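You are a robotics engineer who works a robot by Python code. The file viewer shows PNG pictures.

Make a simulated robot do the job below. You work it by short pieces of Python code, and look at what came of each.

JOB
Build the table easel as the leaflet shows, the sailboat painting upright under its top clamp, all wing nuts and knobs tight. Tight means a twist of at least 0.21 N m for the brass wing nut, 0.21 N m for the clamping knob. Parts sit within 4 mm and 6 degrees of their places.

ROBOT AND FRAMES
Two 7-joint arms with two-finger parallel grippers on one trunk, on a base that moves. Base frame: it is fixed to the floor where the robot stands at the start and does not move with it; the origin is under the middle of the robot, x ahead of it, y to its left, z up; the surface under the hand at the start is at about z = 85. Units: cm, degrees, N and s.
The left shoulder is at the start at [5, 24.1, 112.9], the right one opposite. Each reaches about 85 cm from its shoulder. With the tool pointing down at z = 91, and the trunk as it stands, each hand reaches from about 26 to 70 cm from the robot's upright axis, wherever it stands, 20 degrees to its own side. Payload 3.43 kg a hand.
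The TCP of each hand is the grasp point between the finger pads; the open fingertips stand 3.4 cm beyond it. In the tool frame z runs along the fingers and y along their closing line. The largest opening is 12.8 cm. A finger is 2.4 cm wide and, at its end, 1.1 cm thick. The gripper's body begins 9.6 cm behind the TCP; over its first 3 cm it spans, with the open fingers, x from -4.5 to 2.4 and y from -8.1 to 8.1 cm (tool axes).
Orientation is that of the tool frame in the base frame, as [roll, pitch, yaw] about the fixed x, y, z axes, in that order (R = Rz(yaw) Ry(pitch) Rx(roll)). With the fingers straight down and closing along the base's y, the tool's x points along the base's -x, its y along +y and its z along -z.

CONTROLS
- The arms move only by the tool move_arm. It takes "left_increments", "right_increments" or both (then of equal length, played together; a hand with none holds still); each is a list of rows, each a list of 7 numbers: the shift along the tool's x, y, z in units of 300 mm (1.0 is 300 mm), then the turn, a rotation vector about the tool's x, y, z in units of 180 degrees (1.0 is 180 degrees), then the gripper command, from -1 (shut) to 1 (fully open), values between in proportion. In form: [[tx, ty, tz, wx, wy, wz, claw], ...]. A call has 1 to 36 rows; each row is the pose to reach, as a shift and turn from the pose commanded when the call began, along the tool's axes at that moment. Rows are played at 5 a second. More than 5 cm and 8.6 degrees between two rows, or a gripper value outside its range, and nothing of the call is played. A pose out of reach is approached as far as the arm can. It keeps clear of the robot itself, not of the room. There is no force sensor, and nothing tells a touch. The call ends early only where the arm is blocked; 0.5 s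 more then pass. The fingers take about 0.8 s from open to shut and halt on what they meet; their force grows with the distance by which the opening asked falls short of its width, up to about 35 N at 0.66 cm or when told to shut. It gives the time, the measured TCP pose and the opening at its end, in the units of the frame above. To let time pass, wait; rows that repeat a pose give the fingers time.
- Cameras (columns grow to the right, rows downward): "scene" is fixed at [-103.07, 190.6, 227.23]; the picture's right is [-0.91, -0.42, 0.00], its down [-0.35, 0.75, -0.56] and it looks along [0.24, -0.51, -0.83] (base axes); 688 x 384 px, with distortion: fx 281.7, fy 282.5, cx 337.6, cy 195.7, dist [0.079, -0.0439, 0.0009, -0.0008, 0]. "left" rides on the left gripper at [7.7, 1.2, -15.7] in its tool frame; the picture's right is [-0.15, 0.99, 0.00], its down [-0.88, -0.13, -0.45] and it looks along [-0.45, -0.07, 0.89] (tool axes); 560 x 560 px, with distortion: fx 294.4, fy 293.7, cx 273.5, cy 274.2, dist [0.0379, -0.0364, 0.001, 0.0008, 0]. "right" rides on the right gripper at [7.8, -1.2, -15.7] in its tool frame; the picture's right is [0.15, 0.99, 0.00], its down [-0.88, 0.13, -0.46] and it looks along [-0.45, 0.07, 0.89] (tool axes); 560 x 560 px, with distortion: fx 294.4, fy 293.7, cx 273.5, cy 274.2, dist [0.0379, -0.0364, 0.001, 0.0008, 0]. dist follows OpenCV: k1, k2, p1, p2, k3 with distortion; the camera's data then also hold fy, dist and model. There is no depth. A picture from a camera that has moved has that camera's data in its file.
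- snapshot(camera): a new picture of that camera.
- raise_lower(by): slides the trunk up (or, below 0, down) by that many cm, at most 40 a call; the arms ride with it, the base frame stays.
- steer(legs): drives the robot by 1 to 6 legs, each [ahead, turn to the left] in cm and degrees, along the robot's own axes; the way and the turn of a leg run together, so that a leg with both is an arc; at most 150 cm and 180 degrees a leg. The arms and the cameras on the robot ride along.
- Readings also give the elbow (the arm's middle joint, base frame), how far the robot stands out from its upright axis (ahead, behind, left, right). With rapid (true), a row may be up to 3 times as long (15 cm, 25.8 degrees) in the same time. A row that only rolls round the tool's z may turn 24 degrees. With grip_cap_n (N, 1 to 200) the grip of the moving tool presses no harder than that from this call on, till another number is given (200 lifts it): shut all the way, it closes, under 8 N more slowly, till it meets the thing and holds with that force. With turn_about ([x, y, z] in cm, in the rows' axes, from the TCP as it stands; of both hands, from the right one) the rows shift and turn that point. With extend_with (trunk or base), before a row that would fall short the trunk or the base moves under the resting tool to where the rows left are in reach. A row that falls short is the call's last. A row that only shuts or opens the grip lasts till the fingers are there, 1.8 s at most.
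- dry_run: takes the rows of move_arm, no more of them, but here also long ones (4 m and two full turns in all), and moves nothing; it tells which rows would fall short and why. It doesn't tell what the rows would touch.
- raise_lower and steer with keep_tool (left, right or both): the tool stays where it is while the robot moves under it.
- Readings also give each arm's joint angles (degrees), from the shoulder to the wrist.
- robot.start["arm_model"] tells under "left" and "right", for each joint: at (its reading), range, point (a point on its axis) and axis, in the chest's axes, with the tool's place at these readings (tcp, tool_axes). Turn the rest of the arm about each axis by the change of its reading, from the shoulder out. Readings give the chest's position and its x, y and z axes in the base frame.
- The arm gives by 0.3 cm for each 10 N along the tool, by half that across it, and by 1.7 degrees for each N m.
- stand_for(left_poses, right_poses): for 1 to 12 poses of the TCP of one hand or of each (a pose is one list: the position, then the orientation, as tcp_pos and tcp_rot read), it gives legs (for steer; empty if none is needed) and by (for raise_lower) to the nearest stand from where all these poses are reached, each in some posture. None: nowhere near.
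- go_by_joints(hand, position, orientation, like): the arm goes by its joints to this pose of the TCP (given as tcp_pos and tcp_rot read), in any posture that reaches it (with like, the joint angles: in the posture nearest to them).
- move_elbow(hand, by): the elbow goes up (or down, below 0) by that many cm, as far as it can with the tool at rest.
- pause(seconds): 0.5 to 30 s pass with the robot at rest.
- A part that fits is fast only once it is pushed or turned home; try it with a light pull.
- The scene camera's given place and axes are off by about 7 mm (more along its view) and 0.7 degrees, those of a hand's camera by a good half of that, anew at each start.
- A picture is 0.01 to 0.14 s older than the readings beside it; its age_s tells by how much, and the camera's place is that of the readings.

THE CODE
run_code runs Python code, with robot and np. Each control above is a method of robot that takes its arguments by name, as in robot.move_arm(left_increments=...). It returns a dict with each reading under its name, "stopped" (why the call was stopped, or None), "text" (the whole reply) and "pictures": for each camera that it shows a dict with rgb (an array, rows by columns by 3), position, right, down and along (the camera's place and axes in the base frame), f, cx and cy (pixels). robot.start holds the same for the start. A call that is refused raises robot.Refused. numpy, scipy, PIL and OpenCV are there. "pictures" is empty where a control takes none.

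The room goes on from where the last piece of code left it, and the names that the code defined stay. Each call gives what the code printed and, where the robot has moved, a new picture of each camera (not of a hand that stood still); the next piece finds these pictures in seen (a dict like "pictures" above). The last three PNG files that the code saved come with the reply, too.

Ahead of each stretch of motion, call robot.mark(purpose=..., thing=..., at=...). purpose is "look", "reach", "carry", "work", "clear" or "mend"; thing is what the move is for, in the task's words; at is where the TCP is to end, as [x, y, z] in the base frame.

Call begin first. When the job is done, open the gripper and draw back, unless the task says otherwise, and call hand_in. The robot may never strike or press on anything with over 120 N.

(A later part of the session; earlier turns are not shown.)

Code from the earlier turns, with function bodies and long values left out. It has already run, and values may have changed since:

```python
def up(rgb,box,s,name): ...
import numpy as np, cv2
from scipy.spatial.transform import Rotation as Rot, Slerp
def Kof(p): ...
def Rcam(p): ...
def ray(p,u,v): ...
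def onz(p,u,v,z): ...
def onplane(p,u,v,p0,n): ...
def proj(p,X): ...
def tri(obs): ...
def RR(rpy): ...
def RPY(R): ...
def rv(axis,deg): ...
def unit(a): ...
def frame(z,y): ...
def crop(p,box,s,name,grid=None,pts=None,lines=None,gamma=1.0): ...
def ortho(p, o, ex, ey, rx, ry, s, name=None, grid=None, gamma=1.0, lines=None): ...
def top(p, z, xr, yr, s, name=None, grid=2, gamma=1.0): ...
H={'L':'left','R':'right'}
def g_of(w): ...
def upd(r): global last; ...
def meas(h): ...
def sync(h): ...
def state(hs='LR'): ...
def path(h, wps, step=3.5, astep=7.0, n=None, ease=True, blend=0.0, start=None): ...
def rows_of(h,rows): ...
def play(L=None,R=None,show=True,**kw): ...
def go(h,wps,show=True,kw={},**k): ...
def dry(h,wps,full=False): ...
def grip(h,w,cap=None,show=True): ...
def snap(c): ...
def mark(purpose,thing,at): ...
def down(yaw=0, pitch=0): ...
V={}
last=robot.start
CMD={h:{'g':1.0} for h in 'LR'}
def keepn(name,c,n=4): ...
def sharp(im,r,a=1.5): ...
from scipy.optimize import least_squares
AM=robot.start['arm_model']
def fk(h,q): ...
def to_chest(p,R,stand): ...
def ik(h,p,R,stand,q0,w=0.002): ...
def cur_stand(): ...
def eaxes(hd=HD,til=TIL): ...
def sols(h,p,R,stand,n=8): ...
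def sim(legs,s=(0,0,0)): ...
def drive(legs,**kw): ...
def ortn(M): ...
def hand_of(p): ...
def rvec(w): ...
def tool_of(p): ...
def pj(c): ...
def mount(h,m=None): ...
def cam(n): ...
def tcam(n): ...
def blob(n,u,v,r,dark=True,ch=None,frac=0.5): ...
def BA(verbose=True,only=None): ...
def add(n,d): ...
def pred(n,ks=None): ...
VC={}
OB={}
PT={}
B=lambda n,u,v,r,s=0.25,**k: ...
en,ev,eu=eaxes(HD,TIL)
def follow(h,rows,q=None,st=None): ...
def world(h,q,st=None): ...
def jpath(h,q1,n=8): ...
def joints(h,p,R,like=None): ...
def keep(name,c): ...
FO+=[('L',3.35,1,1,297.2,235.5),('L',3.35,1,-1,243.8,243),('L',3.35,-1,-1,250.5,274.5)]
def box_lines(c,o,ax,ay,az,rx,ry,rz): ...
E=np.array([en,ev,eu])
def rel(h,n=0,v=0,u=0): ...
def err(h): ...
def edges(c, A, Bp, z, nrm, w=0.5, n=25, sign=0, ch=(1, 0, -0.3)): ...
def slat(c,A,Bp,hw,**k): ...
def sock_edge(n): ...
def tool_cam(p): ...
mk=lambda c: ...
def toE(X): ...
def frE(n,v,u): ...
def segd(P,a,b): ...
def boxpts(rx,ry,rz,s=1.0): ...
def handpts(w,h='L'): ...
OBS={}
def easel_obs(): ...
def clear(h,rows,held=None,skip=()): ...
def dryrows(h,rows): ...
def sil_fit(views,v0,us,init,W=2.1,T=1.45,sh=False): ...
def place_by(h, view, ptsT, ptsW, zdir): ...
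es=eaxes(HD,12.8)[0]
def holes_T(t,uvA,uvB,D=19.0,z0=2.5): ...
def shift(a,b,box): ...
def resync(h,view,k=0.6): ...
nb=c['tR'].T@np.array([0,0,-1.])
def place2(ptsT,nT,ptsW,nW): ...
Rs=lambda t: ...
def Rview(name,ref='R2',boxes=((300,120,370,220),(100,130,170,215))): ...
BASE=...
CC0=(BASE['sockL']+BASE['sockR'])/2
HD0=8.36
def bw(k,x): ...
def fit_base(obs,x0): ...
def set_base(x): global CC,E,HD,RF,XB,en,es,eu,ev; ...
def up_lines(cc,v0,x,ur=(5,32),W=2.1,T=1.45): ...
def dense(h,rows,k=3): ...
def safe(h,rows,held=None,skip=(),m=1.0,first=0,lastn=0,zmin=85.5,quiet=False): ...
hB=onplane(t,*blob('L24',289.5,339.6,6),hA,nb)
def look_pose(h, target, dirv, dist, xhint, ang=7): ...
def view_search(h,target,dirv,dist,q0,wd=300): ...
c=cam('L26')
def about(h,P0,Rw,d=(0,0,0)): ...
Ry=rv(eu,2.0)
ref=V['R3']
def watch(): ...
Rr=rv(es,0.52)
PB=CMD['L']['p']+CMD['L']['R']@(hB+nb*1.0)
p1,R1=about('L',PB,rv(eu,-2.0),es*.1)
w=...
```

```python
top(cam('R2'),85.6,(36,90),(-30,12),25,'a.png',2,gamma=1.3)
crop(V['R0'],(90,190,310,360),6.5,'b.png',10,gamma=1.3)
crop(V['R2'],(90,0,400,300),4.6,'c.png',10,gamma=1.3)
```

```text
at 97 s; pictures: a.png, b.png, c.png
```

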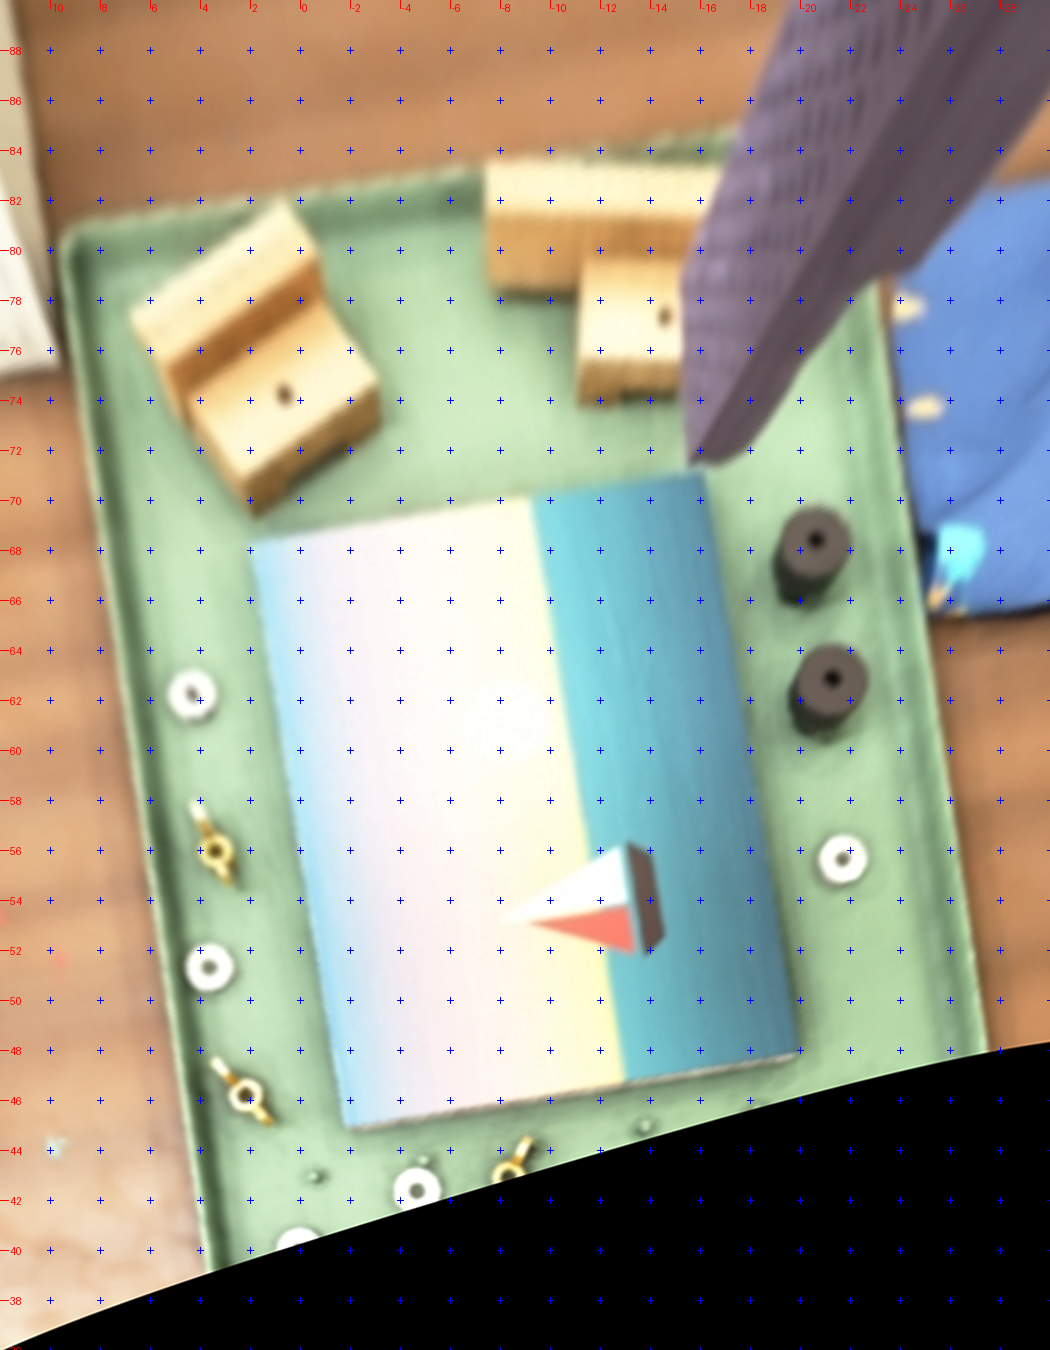

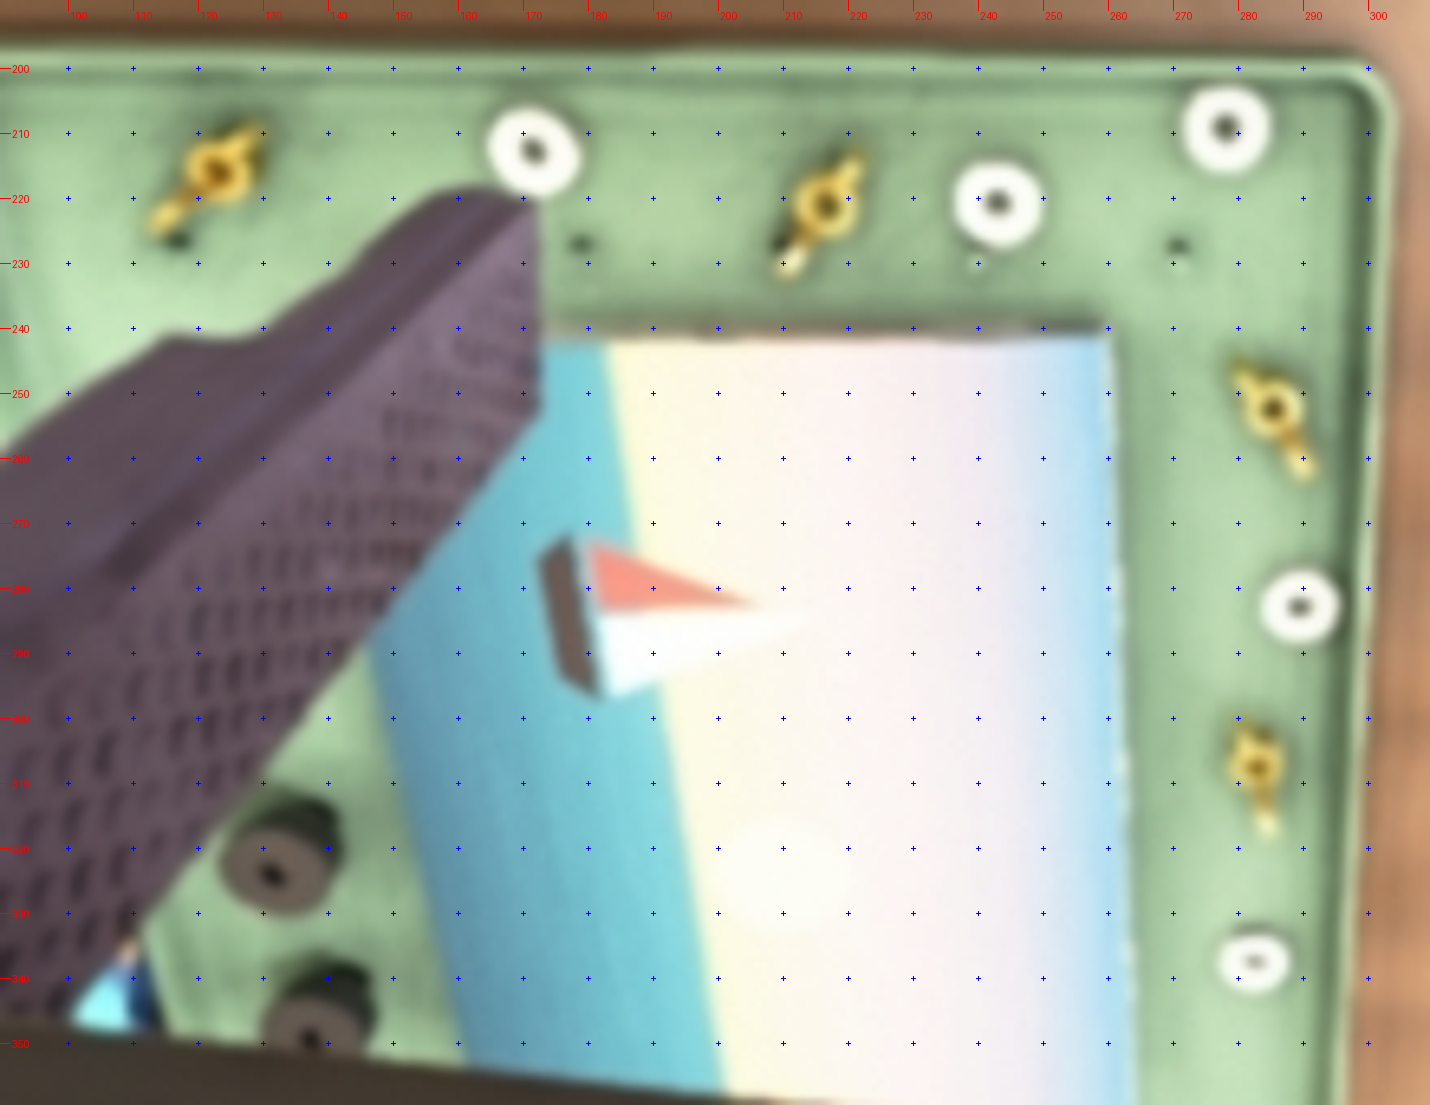

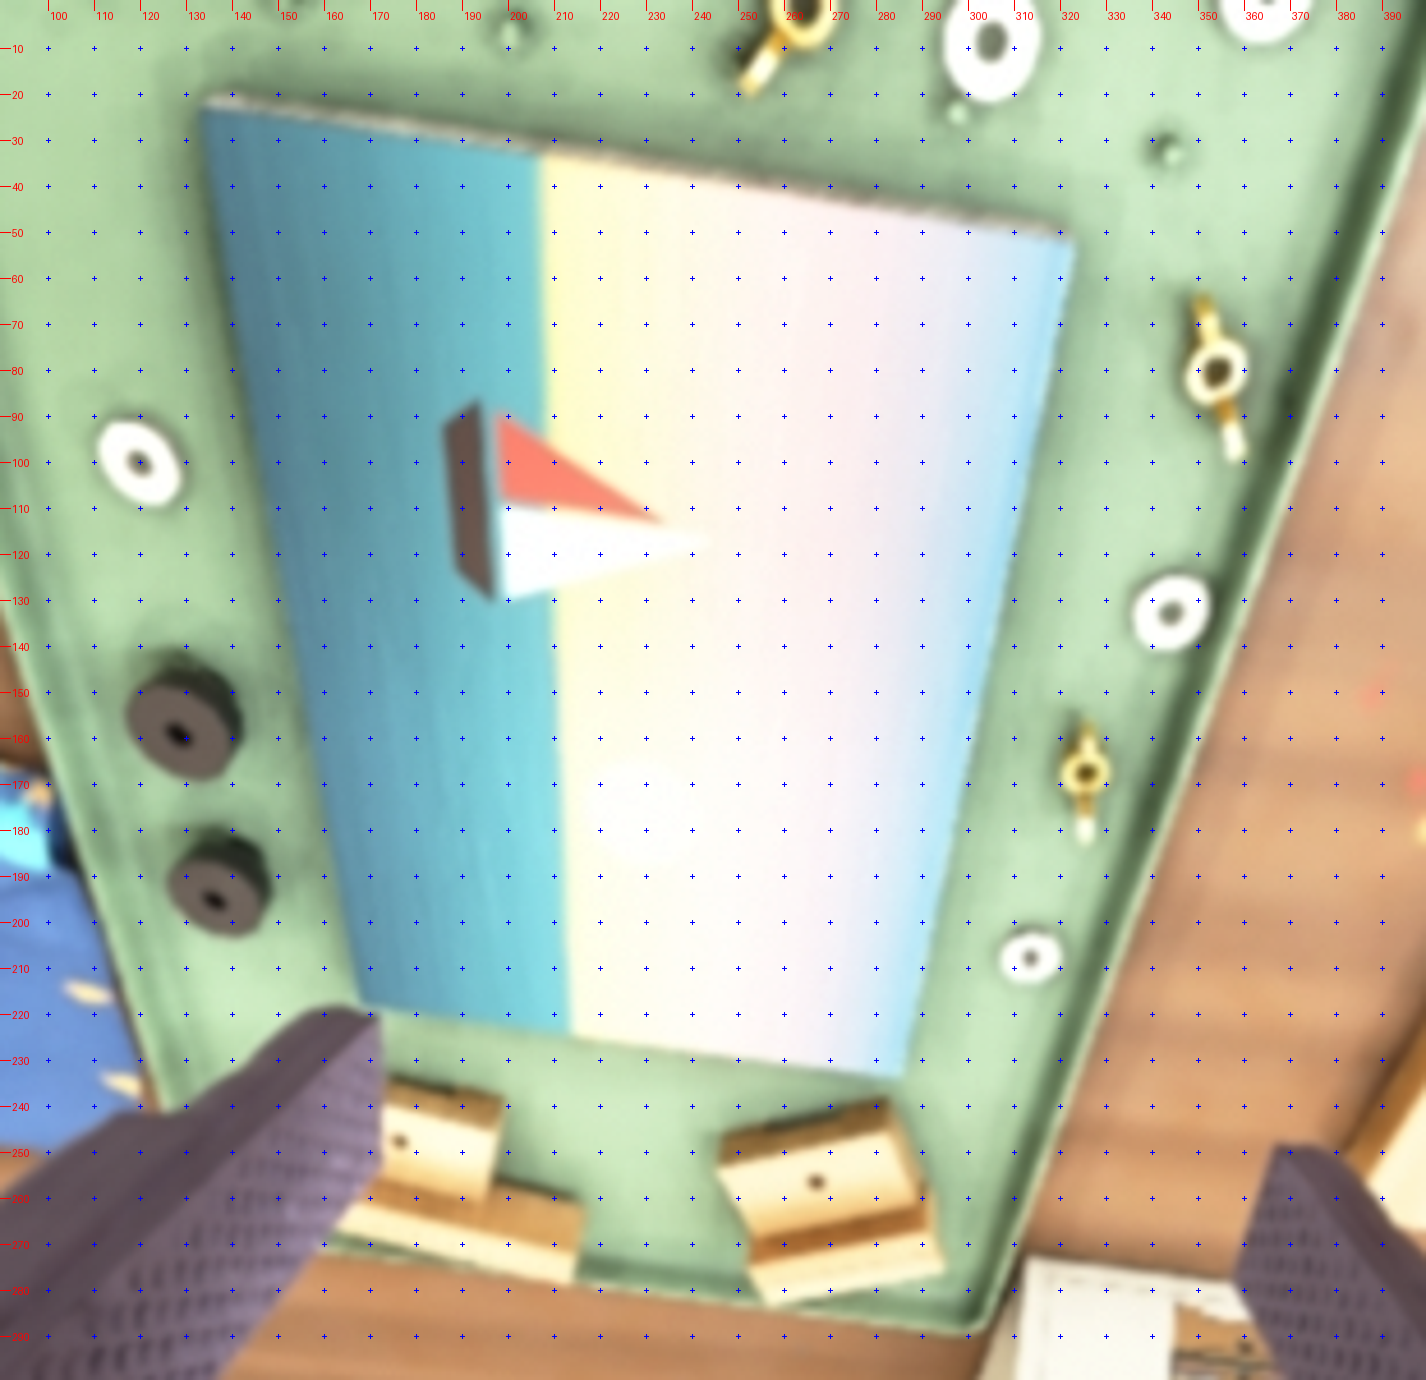

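```python
add('R0',{'W1':B('R0',278.3,209.2,4,.3),'W2':B('R0',243,220.7,4,.3),'W3':B('R0',171.7,212.5,4,.3),'W4':B('R0',289.3,283,3.5,.3),'W5':B('R0',282.7,337.5,3,.4),
 'N1':B('R0',285.3,252.3,3.5,.3),'N2':B('R0',283,307.5,3,.4),'N3':B('R0',216.7,221.2,3.5,.3),'N4':B('R0',123.3,216,3.5,.4),'K1':B('R0',131.7,324,4,.3),'K2':B('R0',137.3,339.5,4,.4),
 'pTL':(260.5,241.5),'pH':(182.7,242.3)})
add('R2',{'W2':B('R2',305,8.5,7,.3),'W4':B('R2',344,132.7,5,.3),'W5':B('R2',313.5,207.7,3.5,.3),'W6':B('R2',120,100,5,.3),'N1':B('R2',354.2,80.2,5,.3),'N2':B('R2',325.7,167.5,3.5,.3),'K1':B('R2',128.5,159,5,.3),'K2':B('R2',136,195.2,4,.3),
 'pTL':(323.7,51.7),'pH':(207,33),'pTR':(285.5,233.7),'pBL':(133,22.7),'clh':B('R2',267,256.5,4),'leh':B('R2',176.5,247.5,4)})
add('L1',{'W1':B('L1',5.5,156.5,4.5,.5),'W4':B('L1',82.5,233.5,4,.4),'N1':B('L1',48.3,202,4,.4),'N2':B('L1',95,261,3,.5)})
add('R1',{'W1':B('R1',76,195,3.5,.4),'W2':B('R1',39.5,202,3.5,.4),'N1':B('R1',87,241,3,.5),'N3':B('R1',11.5,197.5,3,.5)})
add('L7',{'W5':B('L7',38.5,37,4,.5),'clh':B('L7',65,104,4,.5)}); add('L23',{'clh':B('L23',194.3,289.8,3.5,.4)}); add('L24',{'leh':B('L24',163.7,353.7,3,.5)})
BA(only=['W','N','K','p','clh','leh'])
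qL=np.array(last['left_joint angles'])
def view2(h,targets,camw,q0,vmin=27):
    rg=np.array(AM[H[h]]['range']); mp,mR=mount(h)
    def f(q):
        p,R,_=world(h,q); cp=p+R@mp; uv=pj((np.array(targets)-cp)@(R@mR))
        pen=np.r_[np.maximum(0,np.abs(uv[:,0]-273)-220),np.maximum(0,uv[:,1]-205),np.maximum(0,40-uv[:,1])]*.3
        W=p+handpts(3.5,h)[::7]@R.T; vm=((W-CC0)@eaxes(HD0,12)[1]).min()
        return np.r_[(cp-camw)*2,pen,(q-q0)*.08,max(0,vmin-vm)*5]
    s=least_squares(f,np.clip(q0,rg[:,0]+13,rg[:,1]-13),bounds=(rg[:,0]+12,rg[:,1]-12)); p,R,_=world(h,s.x); cp=p+R@mp
    print(s.x.round(0),p,'cam',cp,pj((np.array(targets)-cp)@(R@mR)).round(0).tolist()); return p,R
E0=np.array(eaxes(HD0,12)); fr0=lambda n,v,u:CC0+E0.T@np.array([n,v,u])
tgts=[fr0(-3,v,u) for v in(9.5,-9.5) for u in (4.4,29.4)]
pL,RL=view2('L',tgts,fr0(-14,38,17),qL)
```

```text
rms px 0.21 finger [1.17 0.08 3.36] res [ 0.2   0.07  0.14  0.39  0.46 -0.14  0.37 -0.04 -0.09 -0.19 -0.22  0.02  0.25  0.2  -0.38 -0.36  0.26  0.01 -0.18  0.16 -0.21  0.2 ]
L [-0.1   0.1   1.12  0.21  0.08  0.23] [0.02 0.02 0.02 0.03 0.03 0.03]
R [-0.12  0.31  0.47 -0.07  0.06 -0.25] [0.03 0.03 0.04 0.05 0.05 0.04]
  R1 [ 0.    0.05  0.03  0.02 -0.01  0.  ]
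  R2 [ 0.03 -0.04  0.02 -0.05  0.02 -0.07]
  R3 [-0.03 -0.   -0.    0.01  0.    0.01]
  leaf1 [-0.04 -0.01 -0.05 -0.01  0.02  0.  ]
  big K2 R0 [1.64 1.12]
K1 [ 61.58 -20.56  87.49] [0.45 0.27 0.61]
K2 [ 85.81 -28.96  64.73] [1.87 0.89 2.18]
N1 [46.05  2.   86.24] [0.04 0.03 0.06]
N2 [55.66  3.21 86.25] [0.06 0.04 0.09]
N3 [42.82 -8.33 86.21] [0.07 0.07 0.15]
W1 [39.98 -0.08 85.77] [0.04 0.05 0.09]
W2 [42.33 -4.71 85.8 ] [0.04 0.04 0.1 ]
W4 [51.23  3.55 85.79] [0.05 0.04 0.07]
W5 [62.08  4.23 85.82] [0.07 0.04 0.07]
clh [72.48  0.23 87.33] [0.09 0.04 0.07]
leh [ 75.35 -14.23  87.45] [0.18 0.08 0.17]
pH [ 46.43 -12.79  86.9 ] [0.13 0.11 0.45]
pTL [44.65 -1.95 86.77] [0.09 0.06 0.37]
[ 112.   92. -107.  110.    7.   38.   59.] [ 37.47  55.94 118.17] cam [ 32.04  69.39 110.18] [[48.0, 37.0], [262.0, 206.0], [66.0, 106.0], [214.0, 210.0]]
at 97 s; pictures: none, as the robot has not moved
```

```python
OB['K2'].pop('R0'); PT.pop('K2'); BA(verbose=False)
for k in ('bar','Lhand'): OBS.pop(k,None)
_set_base=set_base
def set_base(x):
    _set_base(x); OBS['cbu']=(frE(-.8,-10.5,29.4),frE(-.8,10.5,29.4),1.5); OBS['stuC']=(frE(-5.4,0,29.45),frE(-1.2,0,29.4),.3)
    OBS['railL']=(frE(-10,9.5,-8.2),frE(18,9.5,-2.4),2.5); OBS['railR']=(frE(-10,-9.5,-8.2),frE(18,-9.5,-2.4),2.5)
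set_base(XB)
p1=CMD['L']['p']-es*.1; R1=CMD['L']['R']; g1=g_of(3.6)
mm=(PT['mn']+PT['mf'])/2; hdm=np.degrees(np.arctan2(*(PT['mf']-PT['mn'])[1::-1])); print(mm,hdm)
wp=[48,76.5,101]; Rw=down(hdm,17); sl=Slerp([0,1],Rot.from_matrix([R1,Rw])); Rs=lambda t:sl([t]).as_matrix()[0]
rows=[(p1,R1,-1),(p1,R1,g1),(p1,R1,g1),(p1,R1,g1)]+path('L',[(p1-es*3+ev*1,None,None),(p1-es*7+ev*6-eu*1,Rs(.05),None),([41,44,116],Rs(.35),None),([45,62,108],Rs(.75),None),(wp,Rw,None)],start=(p1,R1,g1),blend=.8)
mark('clear','upper crossbar',wp)
if safe('L',rows,first=6,m=1.0):
    play(L=rows); keepn('L29','left',3)
```

```text
[51.   77.67 86.37] 9.556117397439241
clearance 2.3 at stuC row 6 of 25, lowest 97.4 OK
L pos [ 48.02  76.52 100.87] rot [-179.5   17.  -170.3] w 3.59 | meas-cmd [ 0.02  0.02 -0.13] [-0.47 -0.08 -0.  ] 
   q [106.3, 53.1, -97.5, 58.2, 93.7, -83.1, 6.5] elbow [11.72, 71.95, 118.32]
t 103.3 stopped None base [-5.79, 21.58, 8.3] chest [-5.61, 21.28, 112.86]
means [165.9, 161.0, 161.0]
at 103 s; pictures: scene, left
```

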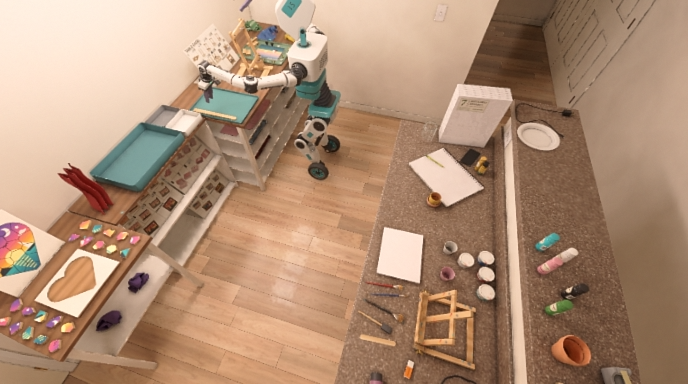

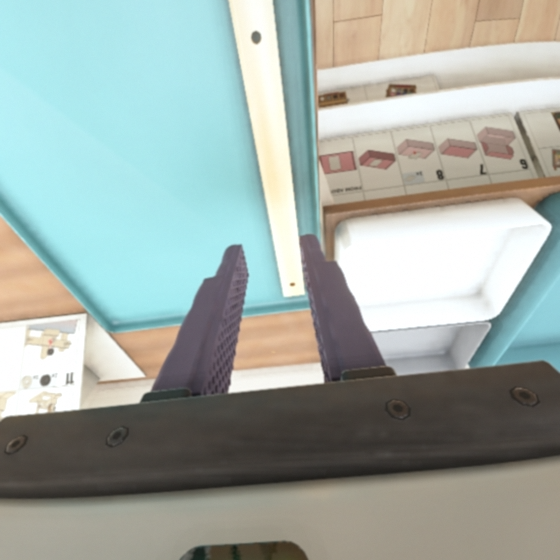

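```python
def push_pose(x,gap,dz=0):
    hd=HD0+x[2]; cc=CC0+[x[0],x[1],0]; f=rv([0,0,1],hd); R=down(hd+90,22)
    corner=cc+f@np.array([0.3,-11.8-gap,0]); corner[2]=86.75+dz
    return corner-R@np.array([-1.2,0,3.4]),R
print('rail outer v',rv([0,0,1],-HD0)@(BASE['railRo']-CC0),rv([0,0,1],-HD0)@(BASE['bRo']-CC0))
gp_=g_of(10)
pa,Ra=push_pose(XB,1.0); ph,_=push_pose(XB,3,9)
sl=Slerp([0,1],Rot.from_matrix([CMD['R']['R'],Ra]))
rows=path('R',[([58,-1,120],sl([.4]).as_matrix()[0],None),([54,0,106],sl([.85]).as_matrix()[0],gp_),(ph,Ra,gp_),(pa+[0,0,2.5],Ra,gp_),(pa,Ra,gp_)],blend=.7)
mark('mend','easel base',pa)
if safe('R',rows,m=0.5,skip=('railR',)):
    play(R=rows); keepn('R4','right',3)
```

```text
rail outer v [-10.53 -11.8   -5.  ] [ 17.49 -11.88  -5.  ]
clearance 2.4 at sockR row 14 of 16, lowest 85.9 OK
R pos [53.12  8.61 89.43] rot [179.9  21.9 -74.7] w 10.06 | meas-cmd [ 0.01  0.1  -0.02] [-0.12  0.06 -0.08] 
   q [79.0, 38.0, -72.4, 67.9, 98.3, -88.7, -68.5] elbow [30.14, -15.86, 108.01]
t 106.8 stopped None base [-5.79, 21.58, 8.3] chest [-5.63, 21.34, 112.53]
means [163.4, 154.7, 152.7]
at 107 s; pictures: scene, right
```

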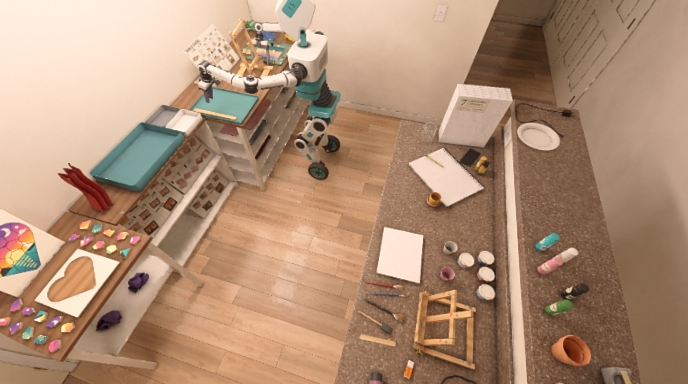

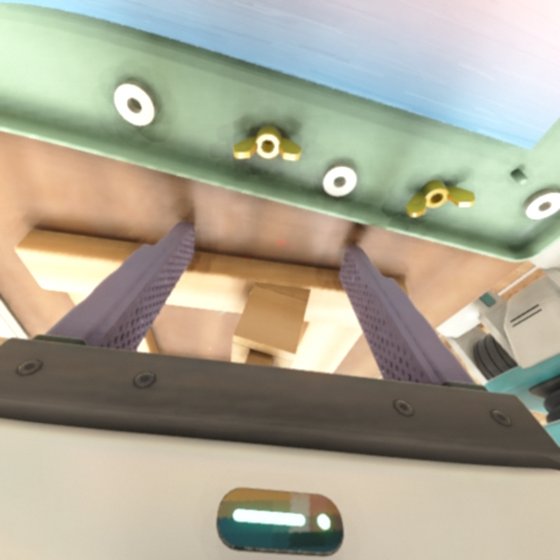

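```python
pr=pred('R4'); print({k:v.round(1).tolist() for k,v in pr.items() if k[0] in 'WNp'})
add('R4',{k:B('R4',*pr[k],r,.3) for k,r in (('W5',10),('W4',9),('W1',7),('N1',7),('N2',7))})
rows=[(*push_pose(XB,g),gp_) for g in (.6,.25,0)]+[(*push_pose(XB*(1-t),-0.12*t),gp_) for t in np.r_[.04,np.linspace(.1,.95,11),1.0]]
mark('mend','easel base',rows[-1][0])
if dryrows('R',rows):
    play(R=rows); keepn('R5','right',3); V['R5']['loaded']=True
    crop(V['R4'],(90,60,560,260),3,'a.png',10,gamma=1.2)
    crop(V['R5'],(0,200,460,380),3,'b.png',10,gamma=1.2,pts=proj(cam('R5'),[bw(k,[0,0,0]) for k in ('railRo','bRo','sRfo','sRbo')]))
```

```text
{'N1': [435.3, 197.2], 'N2': [266.8, 145.8], 'W1': [542.8, 203.8], 'W4': [338.4, 180.3], 'W5': [133.9, 104.6], 'pTL': [526.9, 149.2]}
R pos [51.59 13.42 89.39] rot [180.   21.2 -81.4] w 10.06 | meas-cmd [ 0.13 -0.39 -0.06] [-0.79 -0.12  0.24] 
   q [78.4, 35.8, -72.4, 75.5, 95.1, -85.1, -52.8] elbow [30.32, -14.54, 107.62]
t 110.4 stopped None base [-5.79, 21.58, 8.3] chest [-5.63, 21.3, 112.52]
means [145.7, 144.1, 140.2]
at 110 s; pictures: scene, right, a.png, b.png
```

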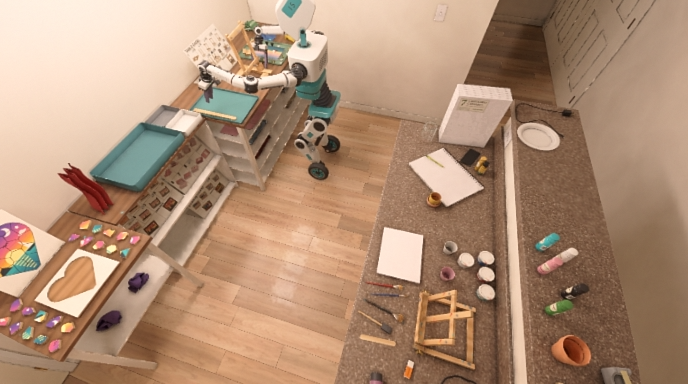

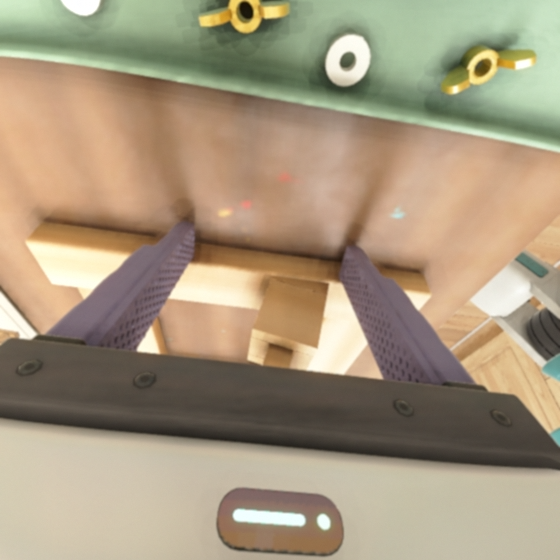

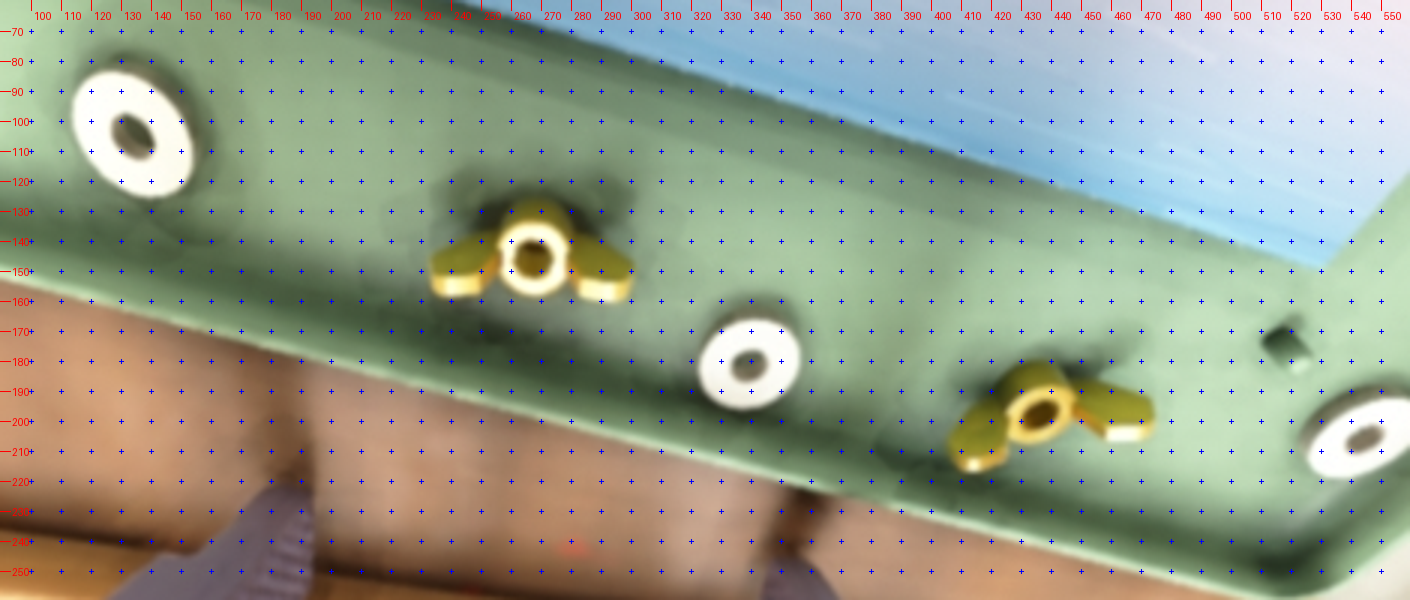

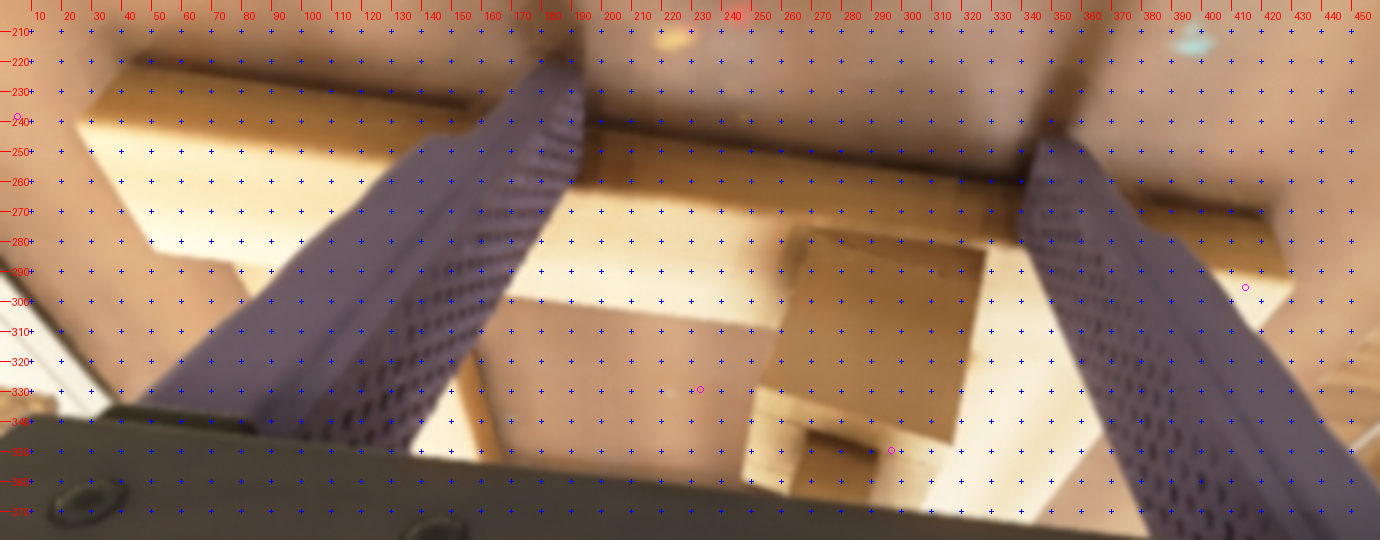

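```python
pr=pred('R5'); add('R5',{k:B('R5',*pr[k],r,.3) for k,r in (('W4',13),('N1',10))})
BA(only=['W','N']); print(VC['R4'],VC['R5'])
x=fit_base([(cam('R5'),{'bRo':(24.7,240),'railRo':(431.3,294),'bRi':(51,284),'sRfo':(317,348),'sRbo':(251,328.5)})],[-1,0,0]); set_base(x)
c=cam('R4')
# heights from the side walls seen in R4
o_,d_=ray(c,339.5,159.5); top_=onz(c,340.5,165.5,PT['W4'][2]); print('washer side',top_,o_+d_*((top_[1]-o_[1])/d_[1]))
w=PT['W2']; gpw=np.array([w[0],w[1],88.87])
pa,Ra=push_pose(np.zeros(3),1.2)
sl=Slerp([0,1],Rot.from_matrix([CMD['R']['R'],down(8)]))
rows=path('R',[(pa+[0,0,1],Ra,None),(pa+[-1,-4,7],sl([.15]).as_matrix()[0],None),([44,-3,97],sl([.9]).as_matrix()[0],g_of(4)),(gpw+[0,0,4],down(8),g_of(2.9))],blend=.7)
mark('reach','washer',gpw)
if safe('R',rows,m=0.5,skip=('railR',),first=1):
    play(R=rows); keepn('R6','right',4)
    crop(V['R6'],(60,130,460,390),3.5,'a.png',10,gamma=1.3,pts=pred('R6').values())
```

```text
rms px 0.18 finger [1.17 0.08 3.35] res [ 0.2   0.07  0.14  0.38  0.49 -0.15  0.4  -0.06  0.01 -0.22 -0.12  0.01  0.25  0.2  -0.37 -0.34  0.24  0.02 -0.13  0.15 -0.16  0.18]
L [-0.1   0.1   1.12  0.21  0.09  0.23] [0.02 0.02 0.02 0.03 0.03 0.03]
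R [-0.13  0.31  0.48 -0.07  0.06 -0.23] [0.03 0.03 0.04 0.05 0.05 0.04]
  R3 [-0.03 -0.01 -0.01  0.01  0.    0.01]
  R4 [ 0.03 -0.01 -0.05  0.   -0.01  0.01]
  R5 [-0.03  0.06  0.04 -0.    0.   -0.  ]
  leaf1 [-0.04 -0.01 -0.06 -0.01  0.02  0.  ]
N1 [46.06  1.98 86.22] [0.03 0.03 0.04]
N2 [55.67  3.18 86.21] [0.03 0.03 0.06]
N3 [42.81 -8.34 86.19] [0.07 0.06 0.14]
W1 [39.96 -0.06 85.83] [0.04 0.03 0.04]
W2 [42.34 -4.72 85.77] [0.04 0.04 0.09]
W4 [51.23  3.53 85.82] [0.03 0.03 0.05]
W5 [62.09  4.22 85.81] [0.04 0.03 0.05]
[ 0.03 -0.01 -0.05  0.   -0.01  0.01] [-0.03  0.06  0.04 -0.    0.   -0.  ]
base shift [-1.24 -0.37  0.81] res [-2.   0.1  1.2 -0.3 -0.1  0.2 -0.6  1.2  0.8  0.8]
washer side [51.69  2.71 85.82] [51.68  2.71 85.18]
clearance 2.0 at sockR row 1 of 16, lowest 87.8 OK
R pos [42.23 -4.7  92.88] rot [ 179.7    0.  -172.3] w 2.89 | meas-cmd [-0.11  0.02  0.01] [ 0.3   0.04 -0.3 ] 
   q [85.1, 63.2, -77.5, 105.6, 90.2, -98.4, 42.4] elbow [21.85, -26.19, 111.93]
t 114.0 stopped None base [-5.79, 21.58, 8.3] chest [-5.63, 21.3, 112.83]
means [159.9, 169.2, 150.6, 155.2]
at 114 s; pictures: scene, right, a.png
```

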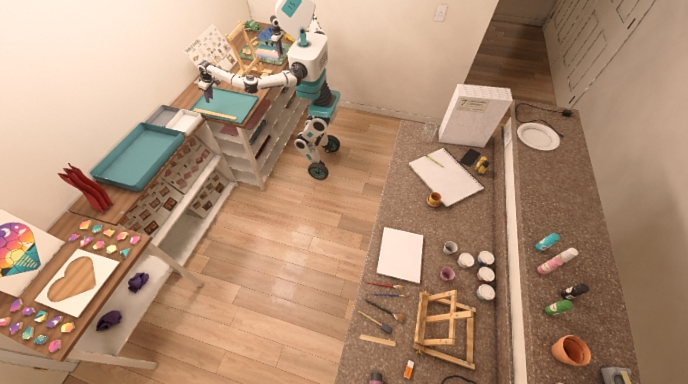

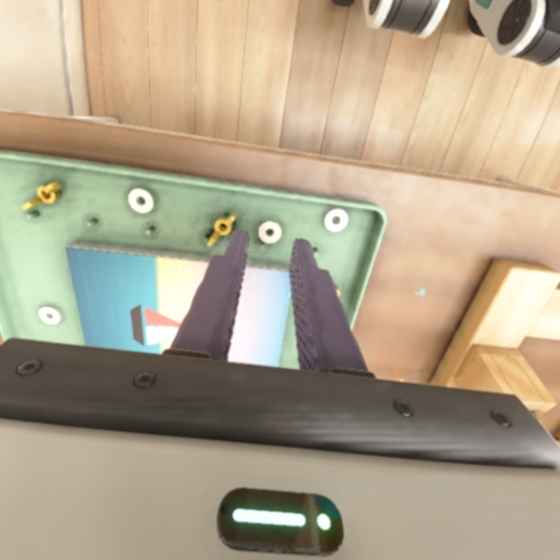

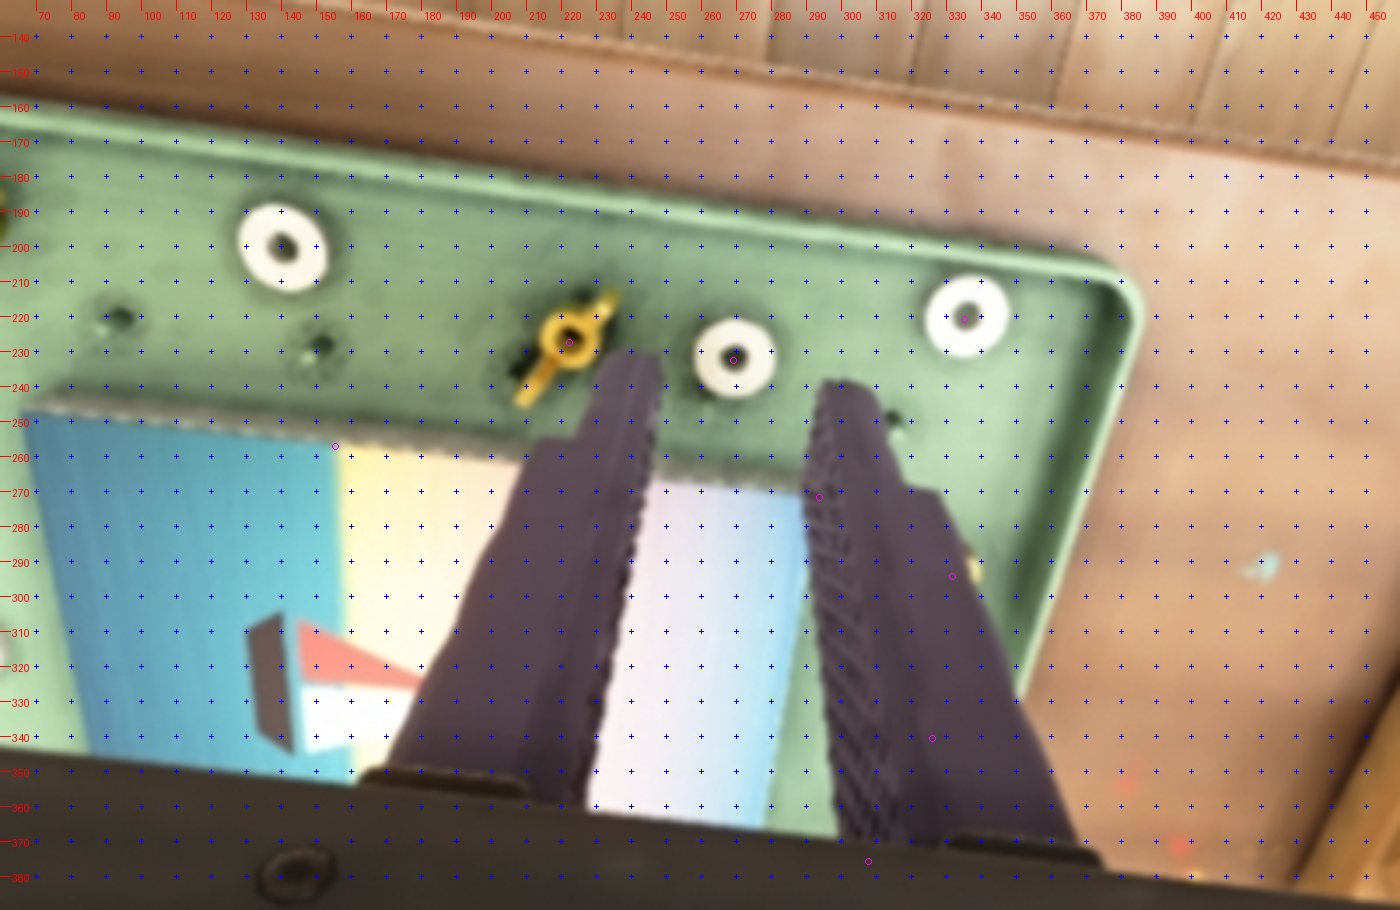

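```python
add('R6',{'W2':B('R6',269.5,231.7,6.5,.3),'W1':B('R6',336,220,6.5,.3),'W3':B('R6',140.5,200.3,6.5,.3),'N3':B('R6',222.7,226.5,5.5,.3),'N4':B('R6',47.5,192.5,5,.4),'W6':B('R6',49,315,4.5,.4),'pBL':(66,246.5),'pH':(155.5,256.3),'pin1':B('R6',151.5,228,5,.5)})
add('R0',{'pin1':B('R0',179,227,3.5,.5)}); add('R2',{'pin1':B('R2',200,3,4,.8)})
FO+=[('R',2.89,1,-1,248.3,231),('R',2.89,1,1,293.7,238),('R',2.89,-1,1,288.5,269.5)]
BA(only=['W','N','p']); print(VC['R6'])
crop(V['R4'],(225,120,365,205),10,'a.png',5,gamma=.7)
crop(V['R5'],(315,25,545,105),6.5,'b.png',5,gamma=.8)
```

```text
rms px 0.18 finger [1.17 0.08 3.34] res [ 0.23  0.07  0.17  0.42  0.45 -0.11  0.38  0.01 -0.04 -0.05 -0.17  0.22  0.07  0.45 -0.52 -0.07  0.23  0.03 -0.14  0.17 -0.16  0.24  0.39 -0.    0.53 -0.48
 -0.31 -0.89]
L [-0.1   0.1   1.11  0.21  0.09  0.24] [0.02 0.02 0.02 0.03 0.03 0.03]
R [-0.12  0.32  0.49 -0.08  0.06 -0.21] [0.03 0.02 0.04 0.05 0.05 0.04]
  R4 [ 0.03 -0.   -0.05  0.   -0.01  0.  ]
  R5 [-0.03  0.07  0.04 -0.    0.   -0.  ]
  R6 [ 0.05 -0.02  0.01 -0.   -0.01 -0.01]
  leaf1 [-0.04 -0.01 -0.06 -0.01  0.02  0.  ]
N1 [46.04  1.99 86.22] [0.03 0.02 0.04]
N2 [55.66  3.18 86.21] [0.03 0.03 0.06]
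N3 [42.77 -8.33 86.18] [0.05 0.04 0.12]
N4 [ 44.   -21.07  86.3 ] [0.15 0.23 0.37]
W1 [39.93 -0.05 85.82] [0.03 0.03 0.04]
W2 [42.33 -4.72 85.76] [0.03 0.03 0.08]
W3 [ 42.61 -14.6   85.95] [0.32 0.33 0.95]
W4 [51.21  3.53 85.82] [0.02 0.02 0.05]
W5 [62.08  4.22 85.8 ] [0.04 0.03 0.05]
W6 [ 55.52 -21.63  85.83] [0.11 0.09 0.17]
pBL [ 47.67 -19.62  86.52] [0.09 0.11 0.2 ]
pH [ 46.46 -12.83  86.74] [0.09 0.06 0.21]
pTL [44.67 -1.94 86.65] [0.09 0.06 0.37]
pin1 [ 44.66 -13.67  85.67] [0.11 0.09 0.3 ]
[ 0.05 -0.02  0.01 -0.   -0.01 -0.01]
at 114 s; pictures: a.png, b.png
```

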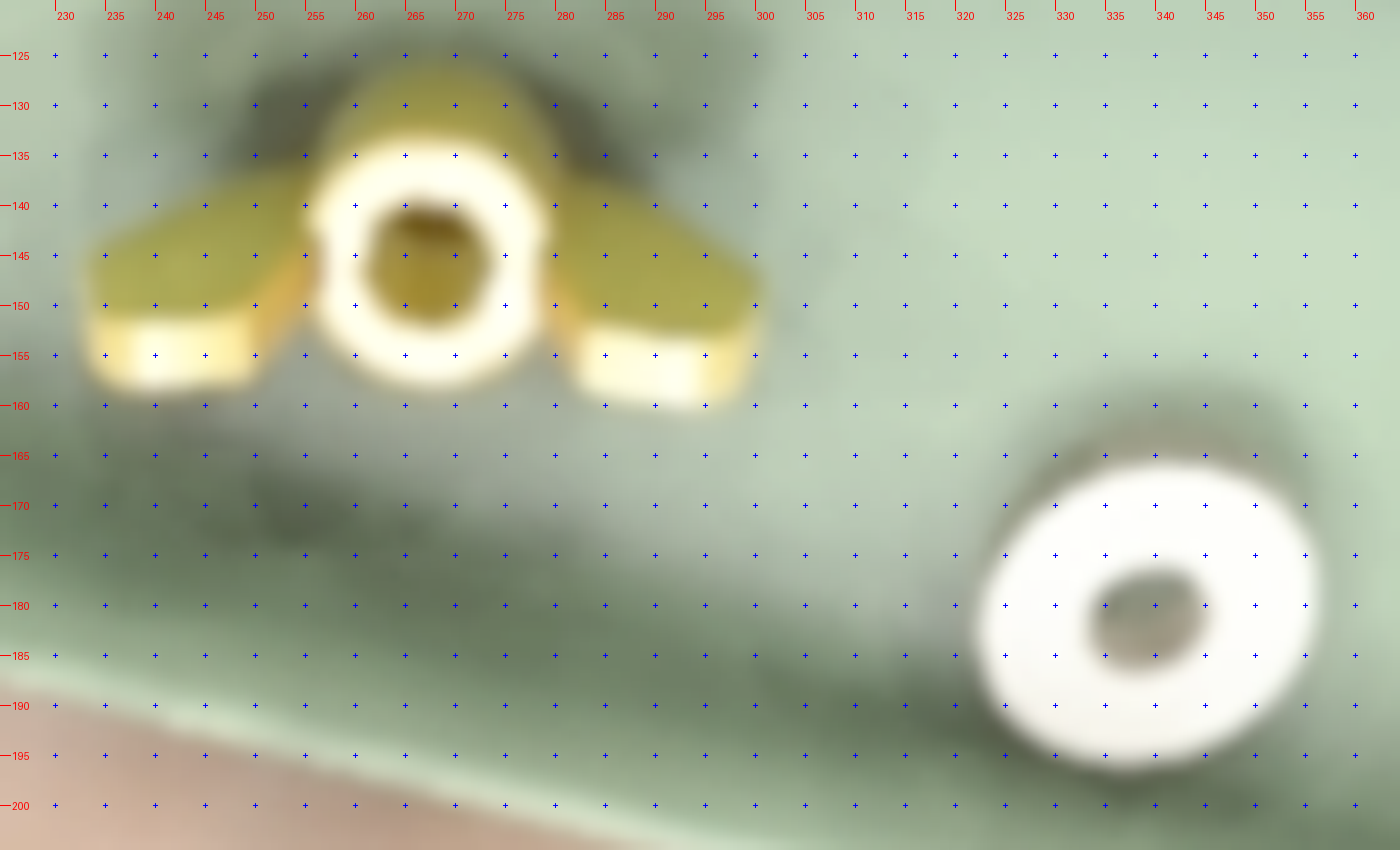

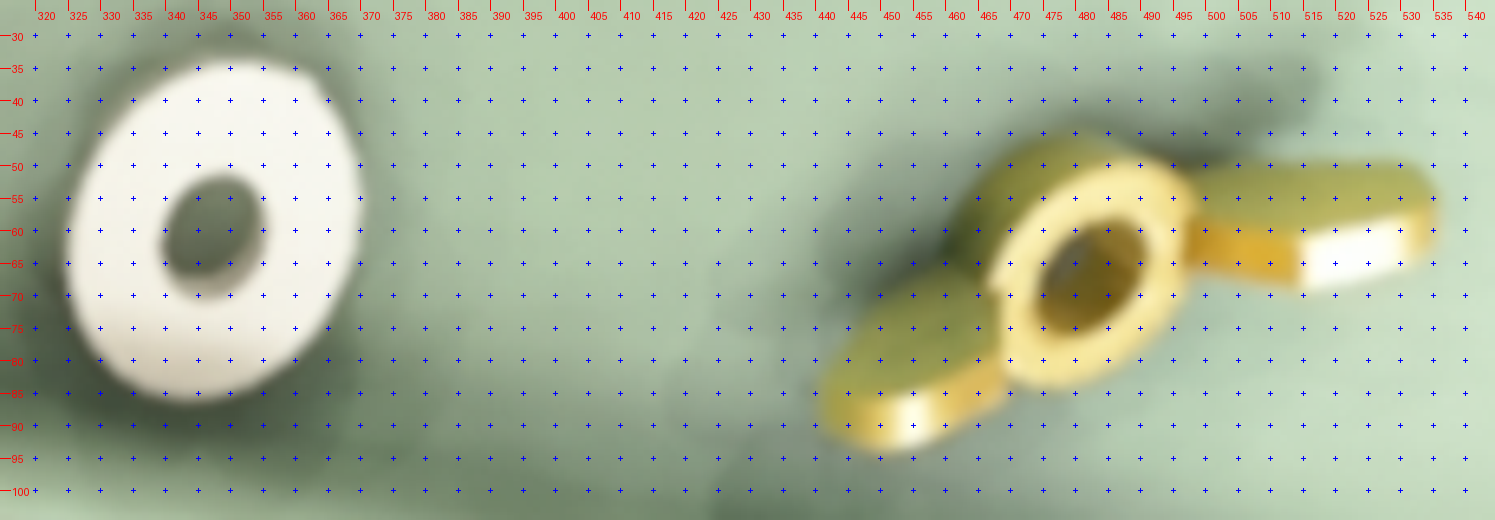

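```python
resync('R','R6')
w=PT['W2']; f8=rv([0,0,1],8); gpw=np.array([w[0],w[1],88.85])+f8@[0.25,0,0]
go('R',[(gpw+[0,0,1.5],None,g_of(2.5)),(gpw,None,g_of(2.5))],n=5,show=False); print(meas('R')[0]-CMD['R']['p'])
grip('R',0)
keepn('R7','right',3)
go('R',[(gpw+[0,0,3],None,None)],n=3)
keepn('R8','right',3)
a=crop(V['R7'],(230,215,320,295),8,'a.png',5,gamma=1.3); b=crop(V['R8'],(230,215,320,295),8,'b.png',5,gamma=1.3)
```

```text
resync [0.01 0.01 0.  ]
[-0.02  0.09 -0.06]
R pos [42.55 -4.6  88.79] rot [ 179.9    0.1 -172.1] w 1.57 | meas-cmd [-0.02  0.08 -0.06] [ 0.11 -0.09 -0.1 ] 
   q [80.5, 63.4, -79.1, 105.8, 86.5, -93.3, 41.9] elbow [21.71, -26.49, 110.64]
t 116.2 stopped None base [-5.79, 21.58, 8.3] chest [-5.64, 21.3, 112.83]
means [147.4, 152.9, 151.6]
R pos [42.55 -4.64 91.94] rot [ 179.9    0.1 -172.1] w 1.57 | meas-cmd [-0.02  0.04  0.09] [ 0.11 -0.09 -0.1 ] 
   q [83.3, 63.1, -77.0, 105.5, 88.9, -97.5, 42.1] elbow [21.92, -26.21, 111.61]
t 117.3 stopped None base [-5.79, 21.58, 8.3] chest [-5.64, 21.3, 112.83]
means [166.2, 165.4, 161.5]
at 117 s; pictures: scene, right, a.png, b.png
```

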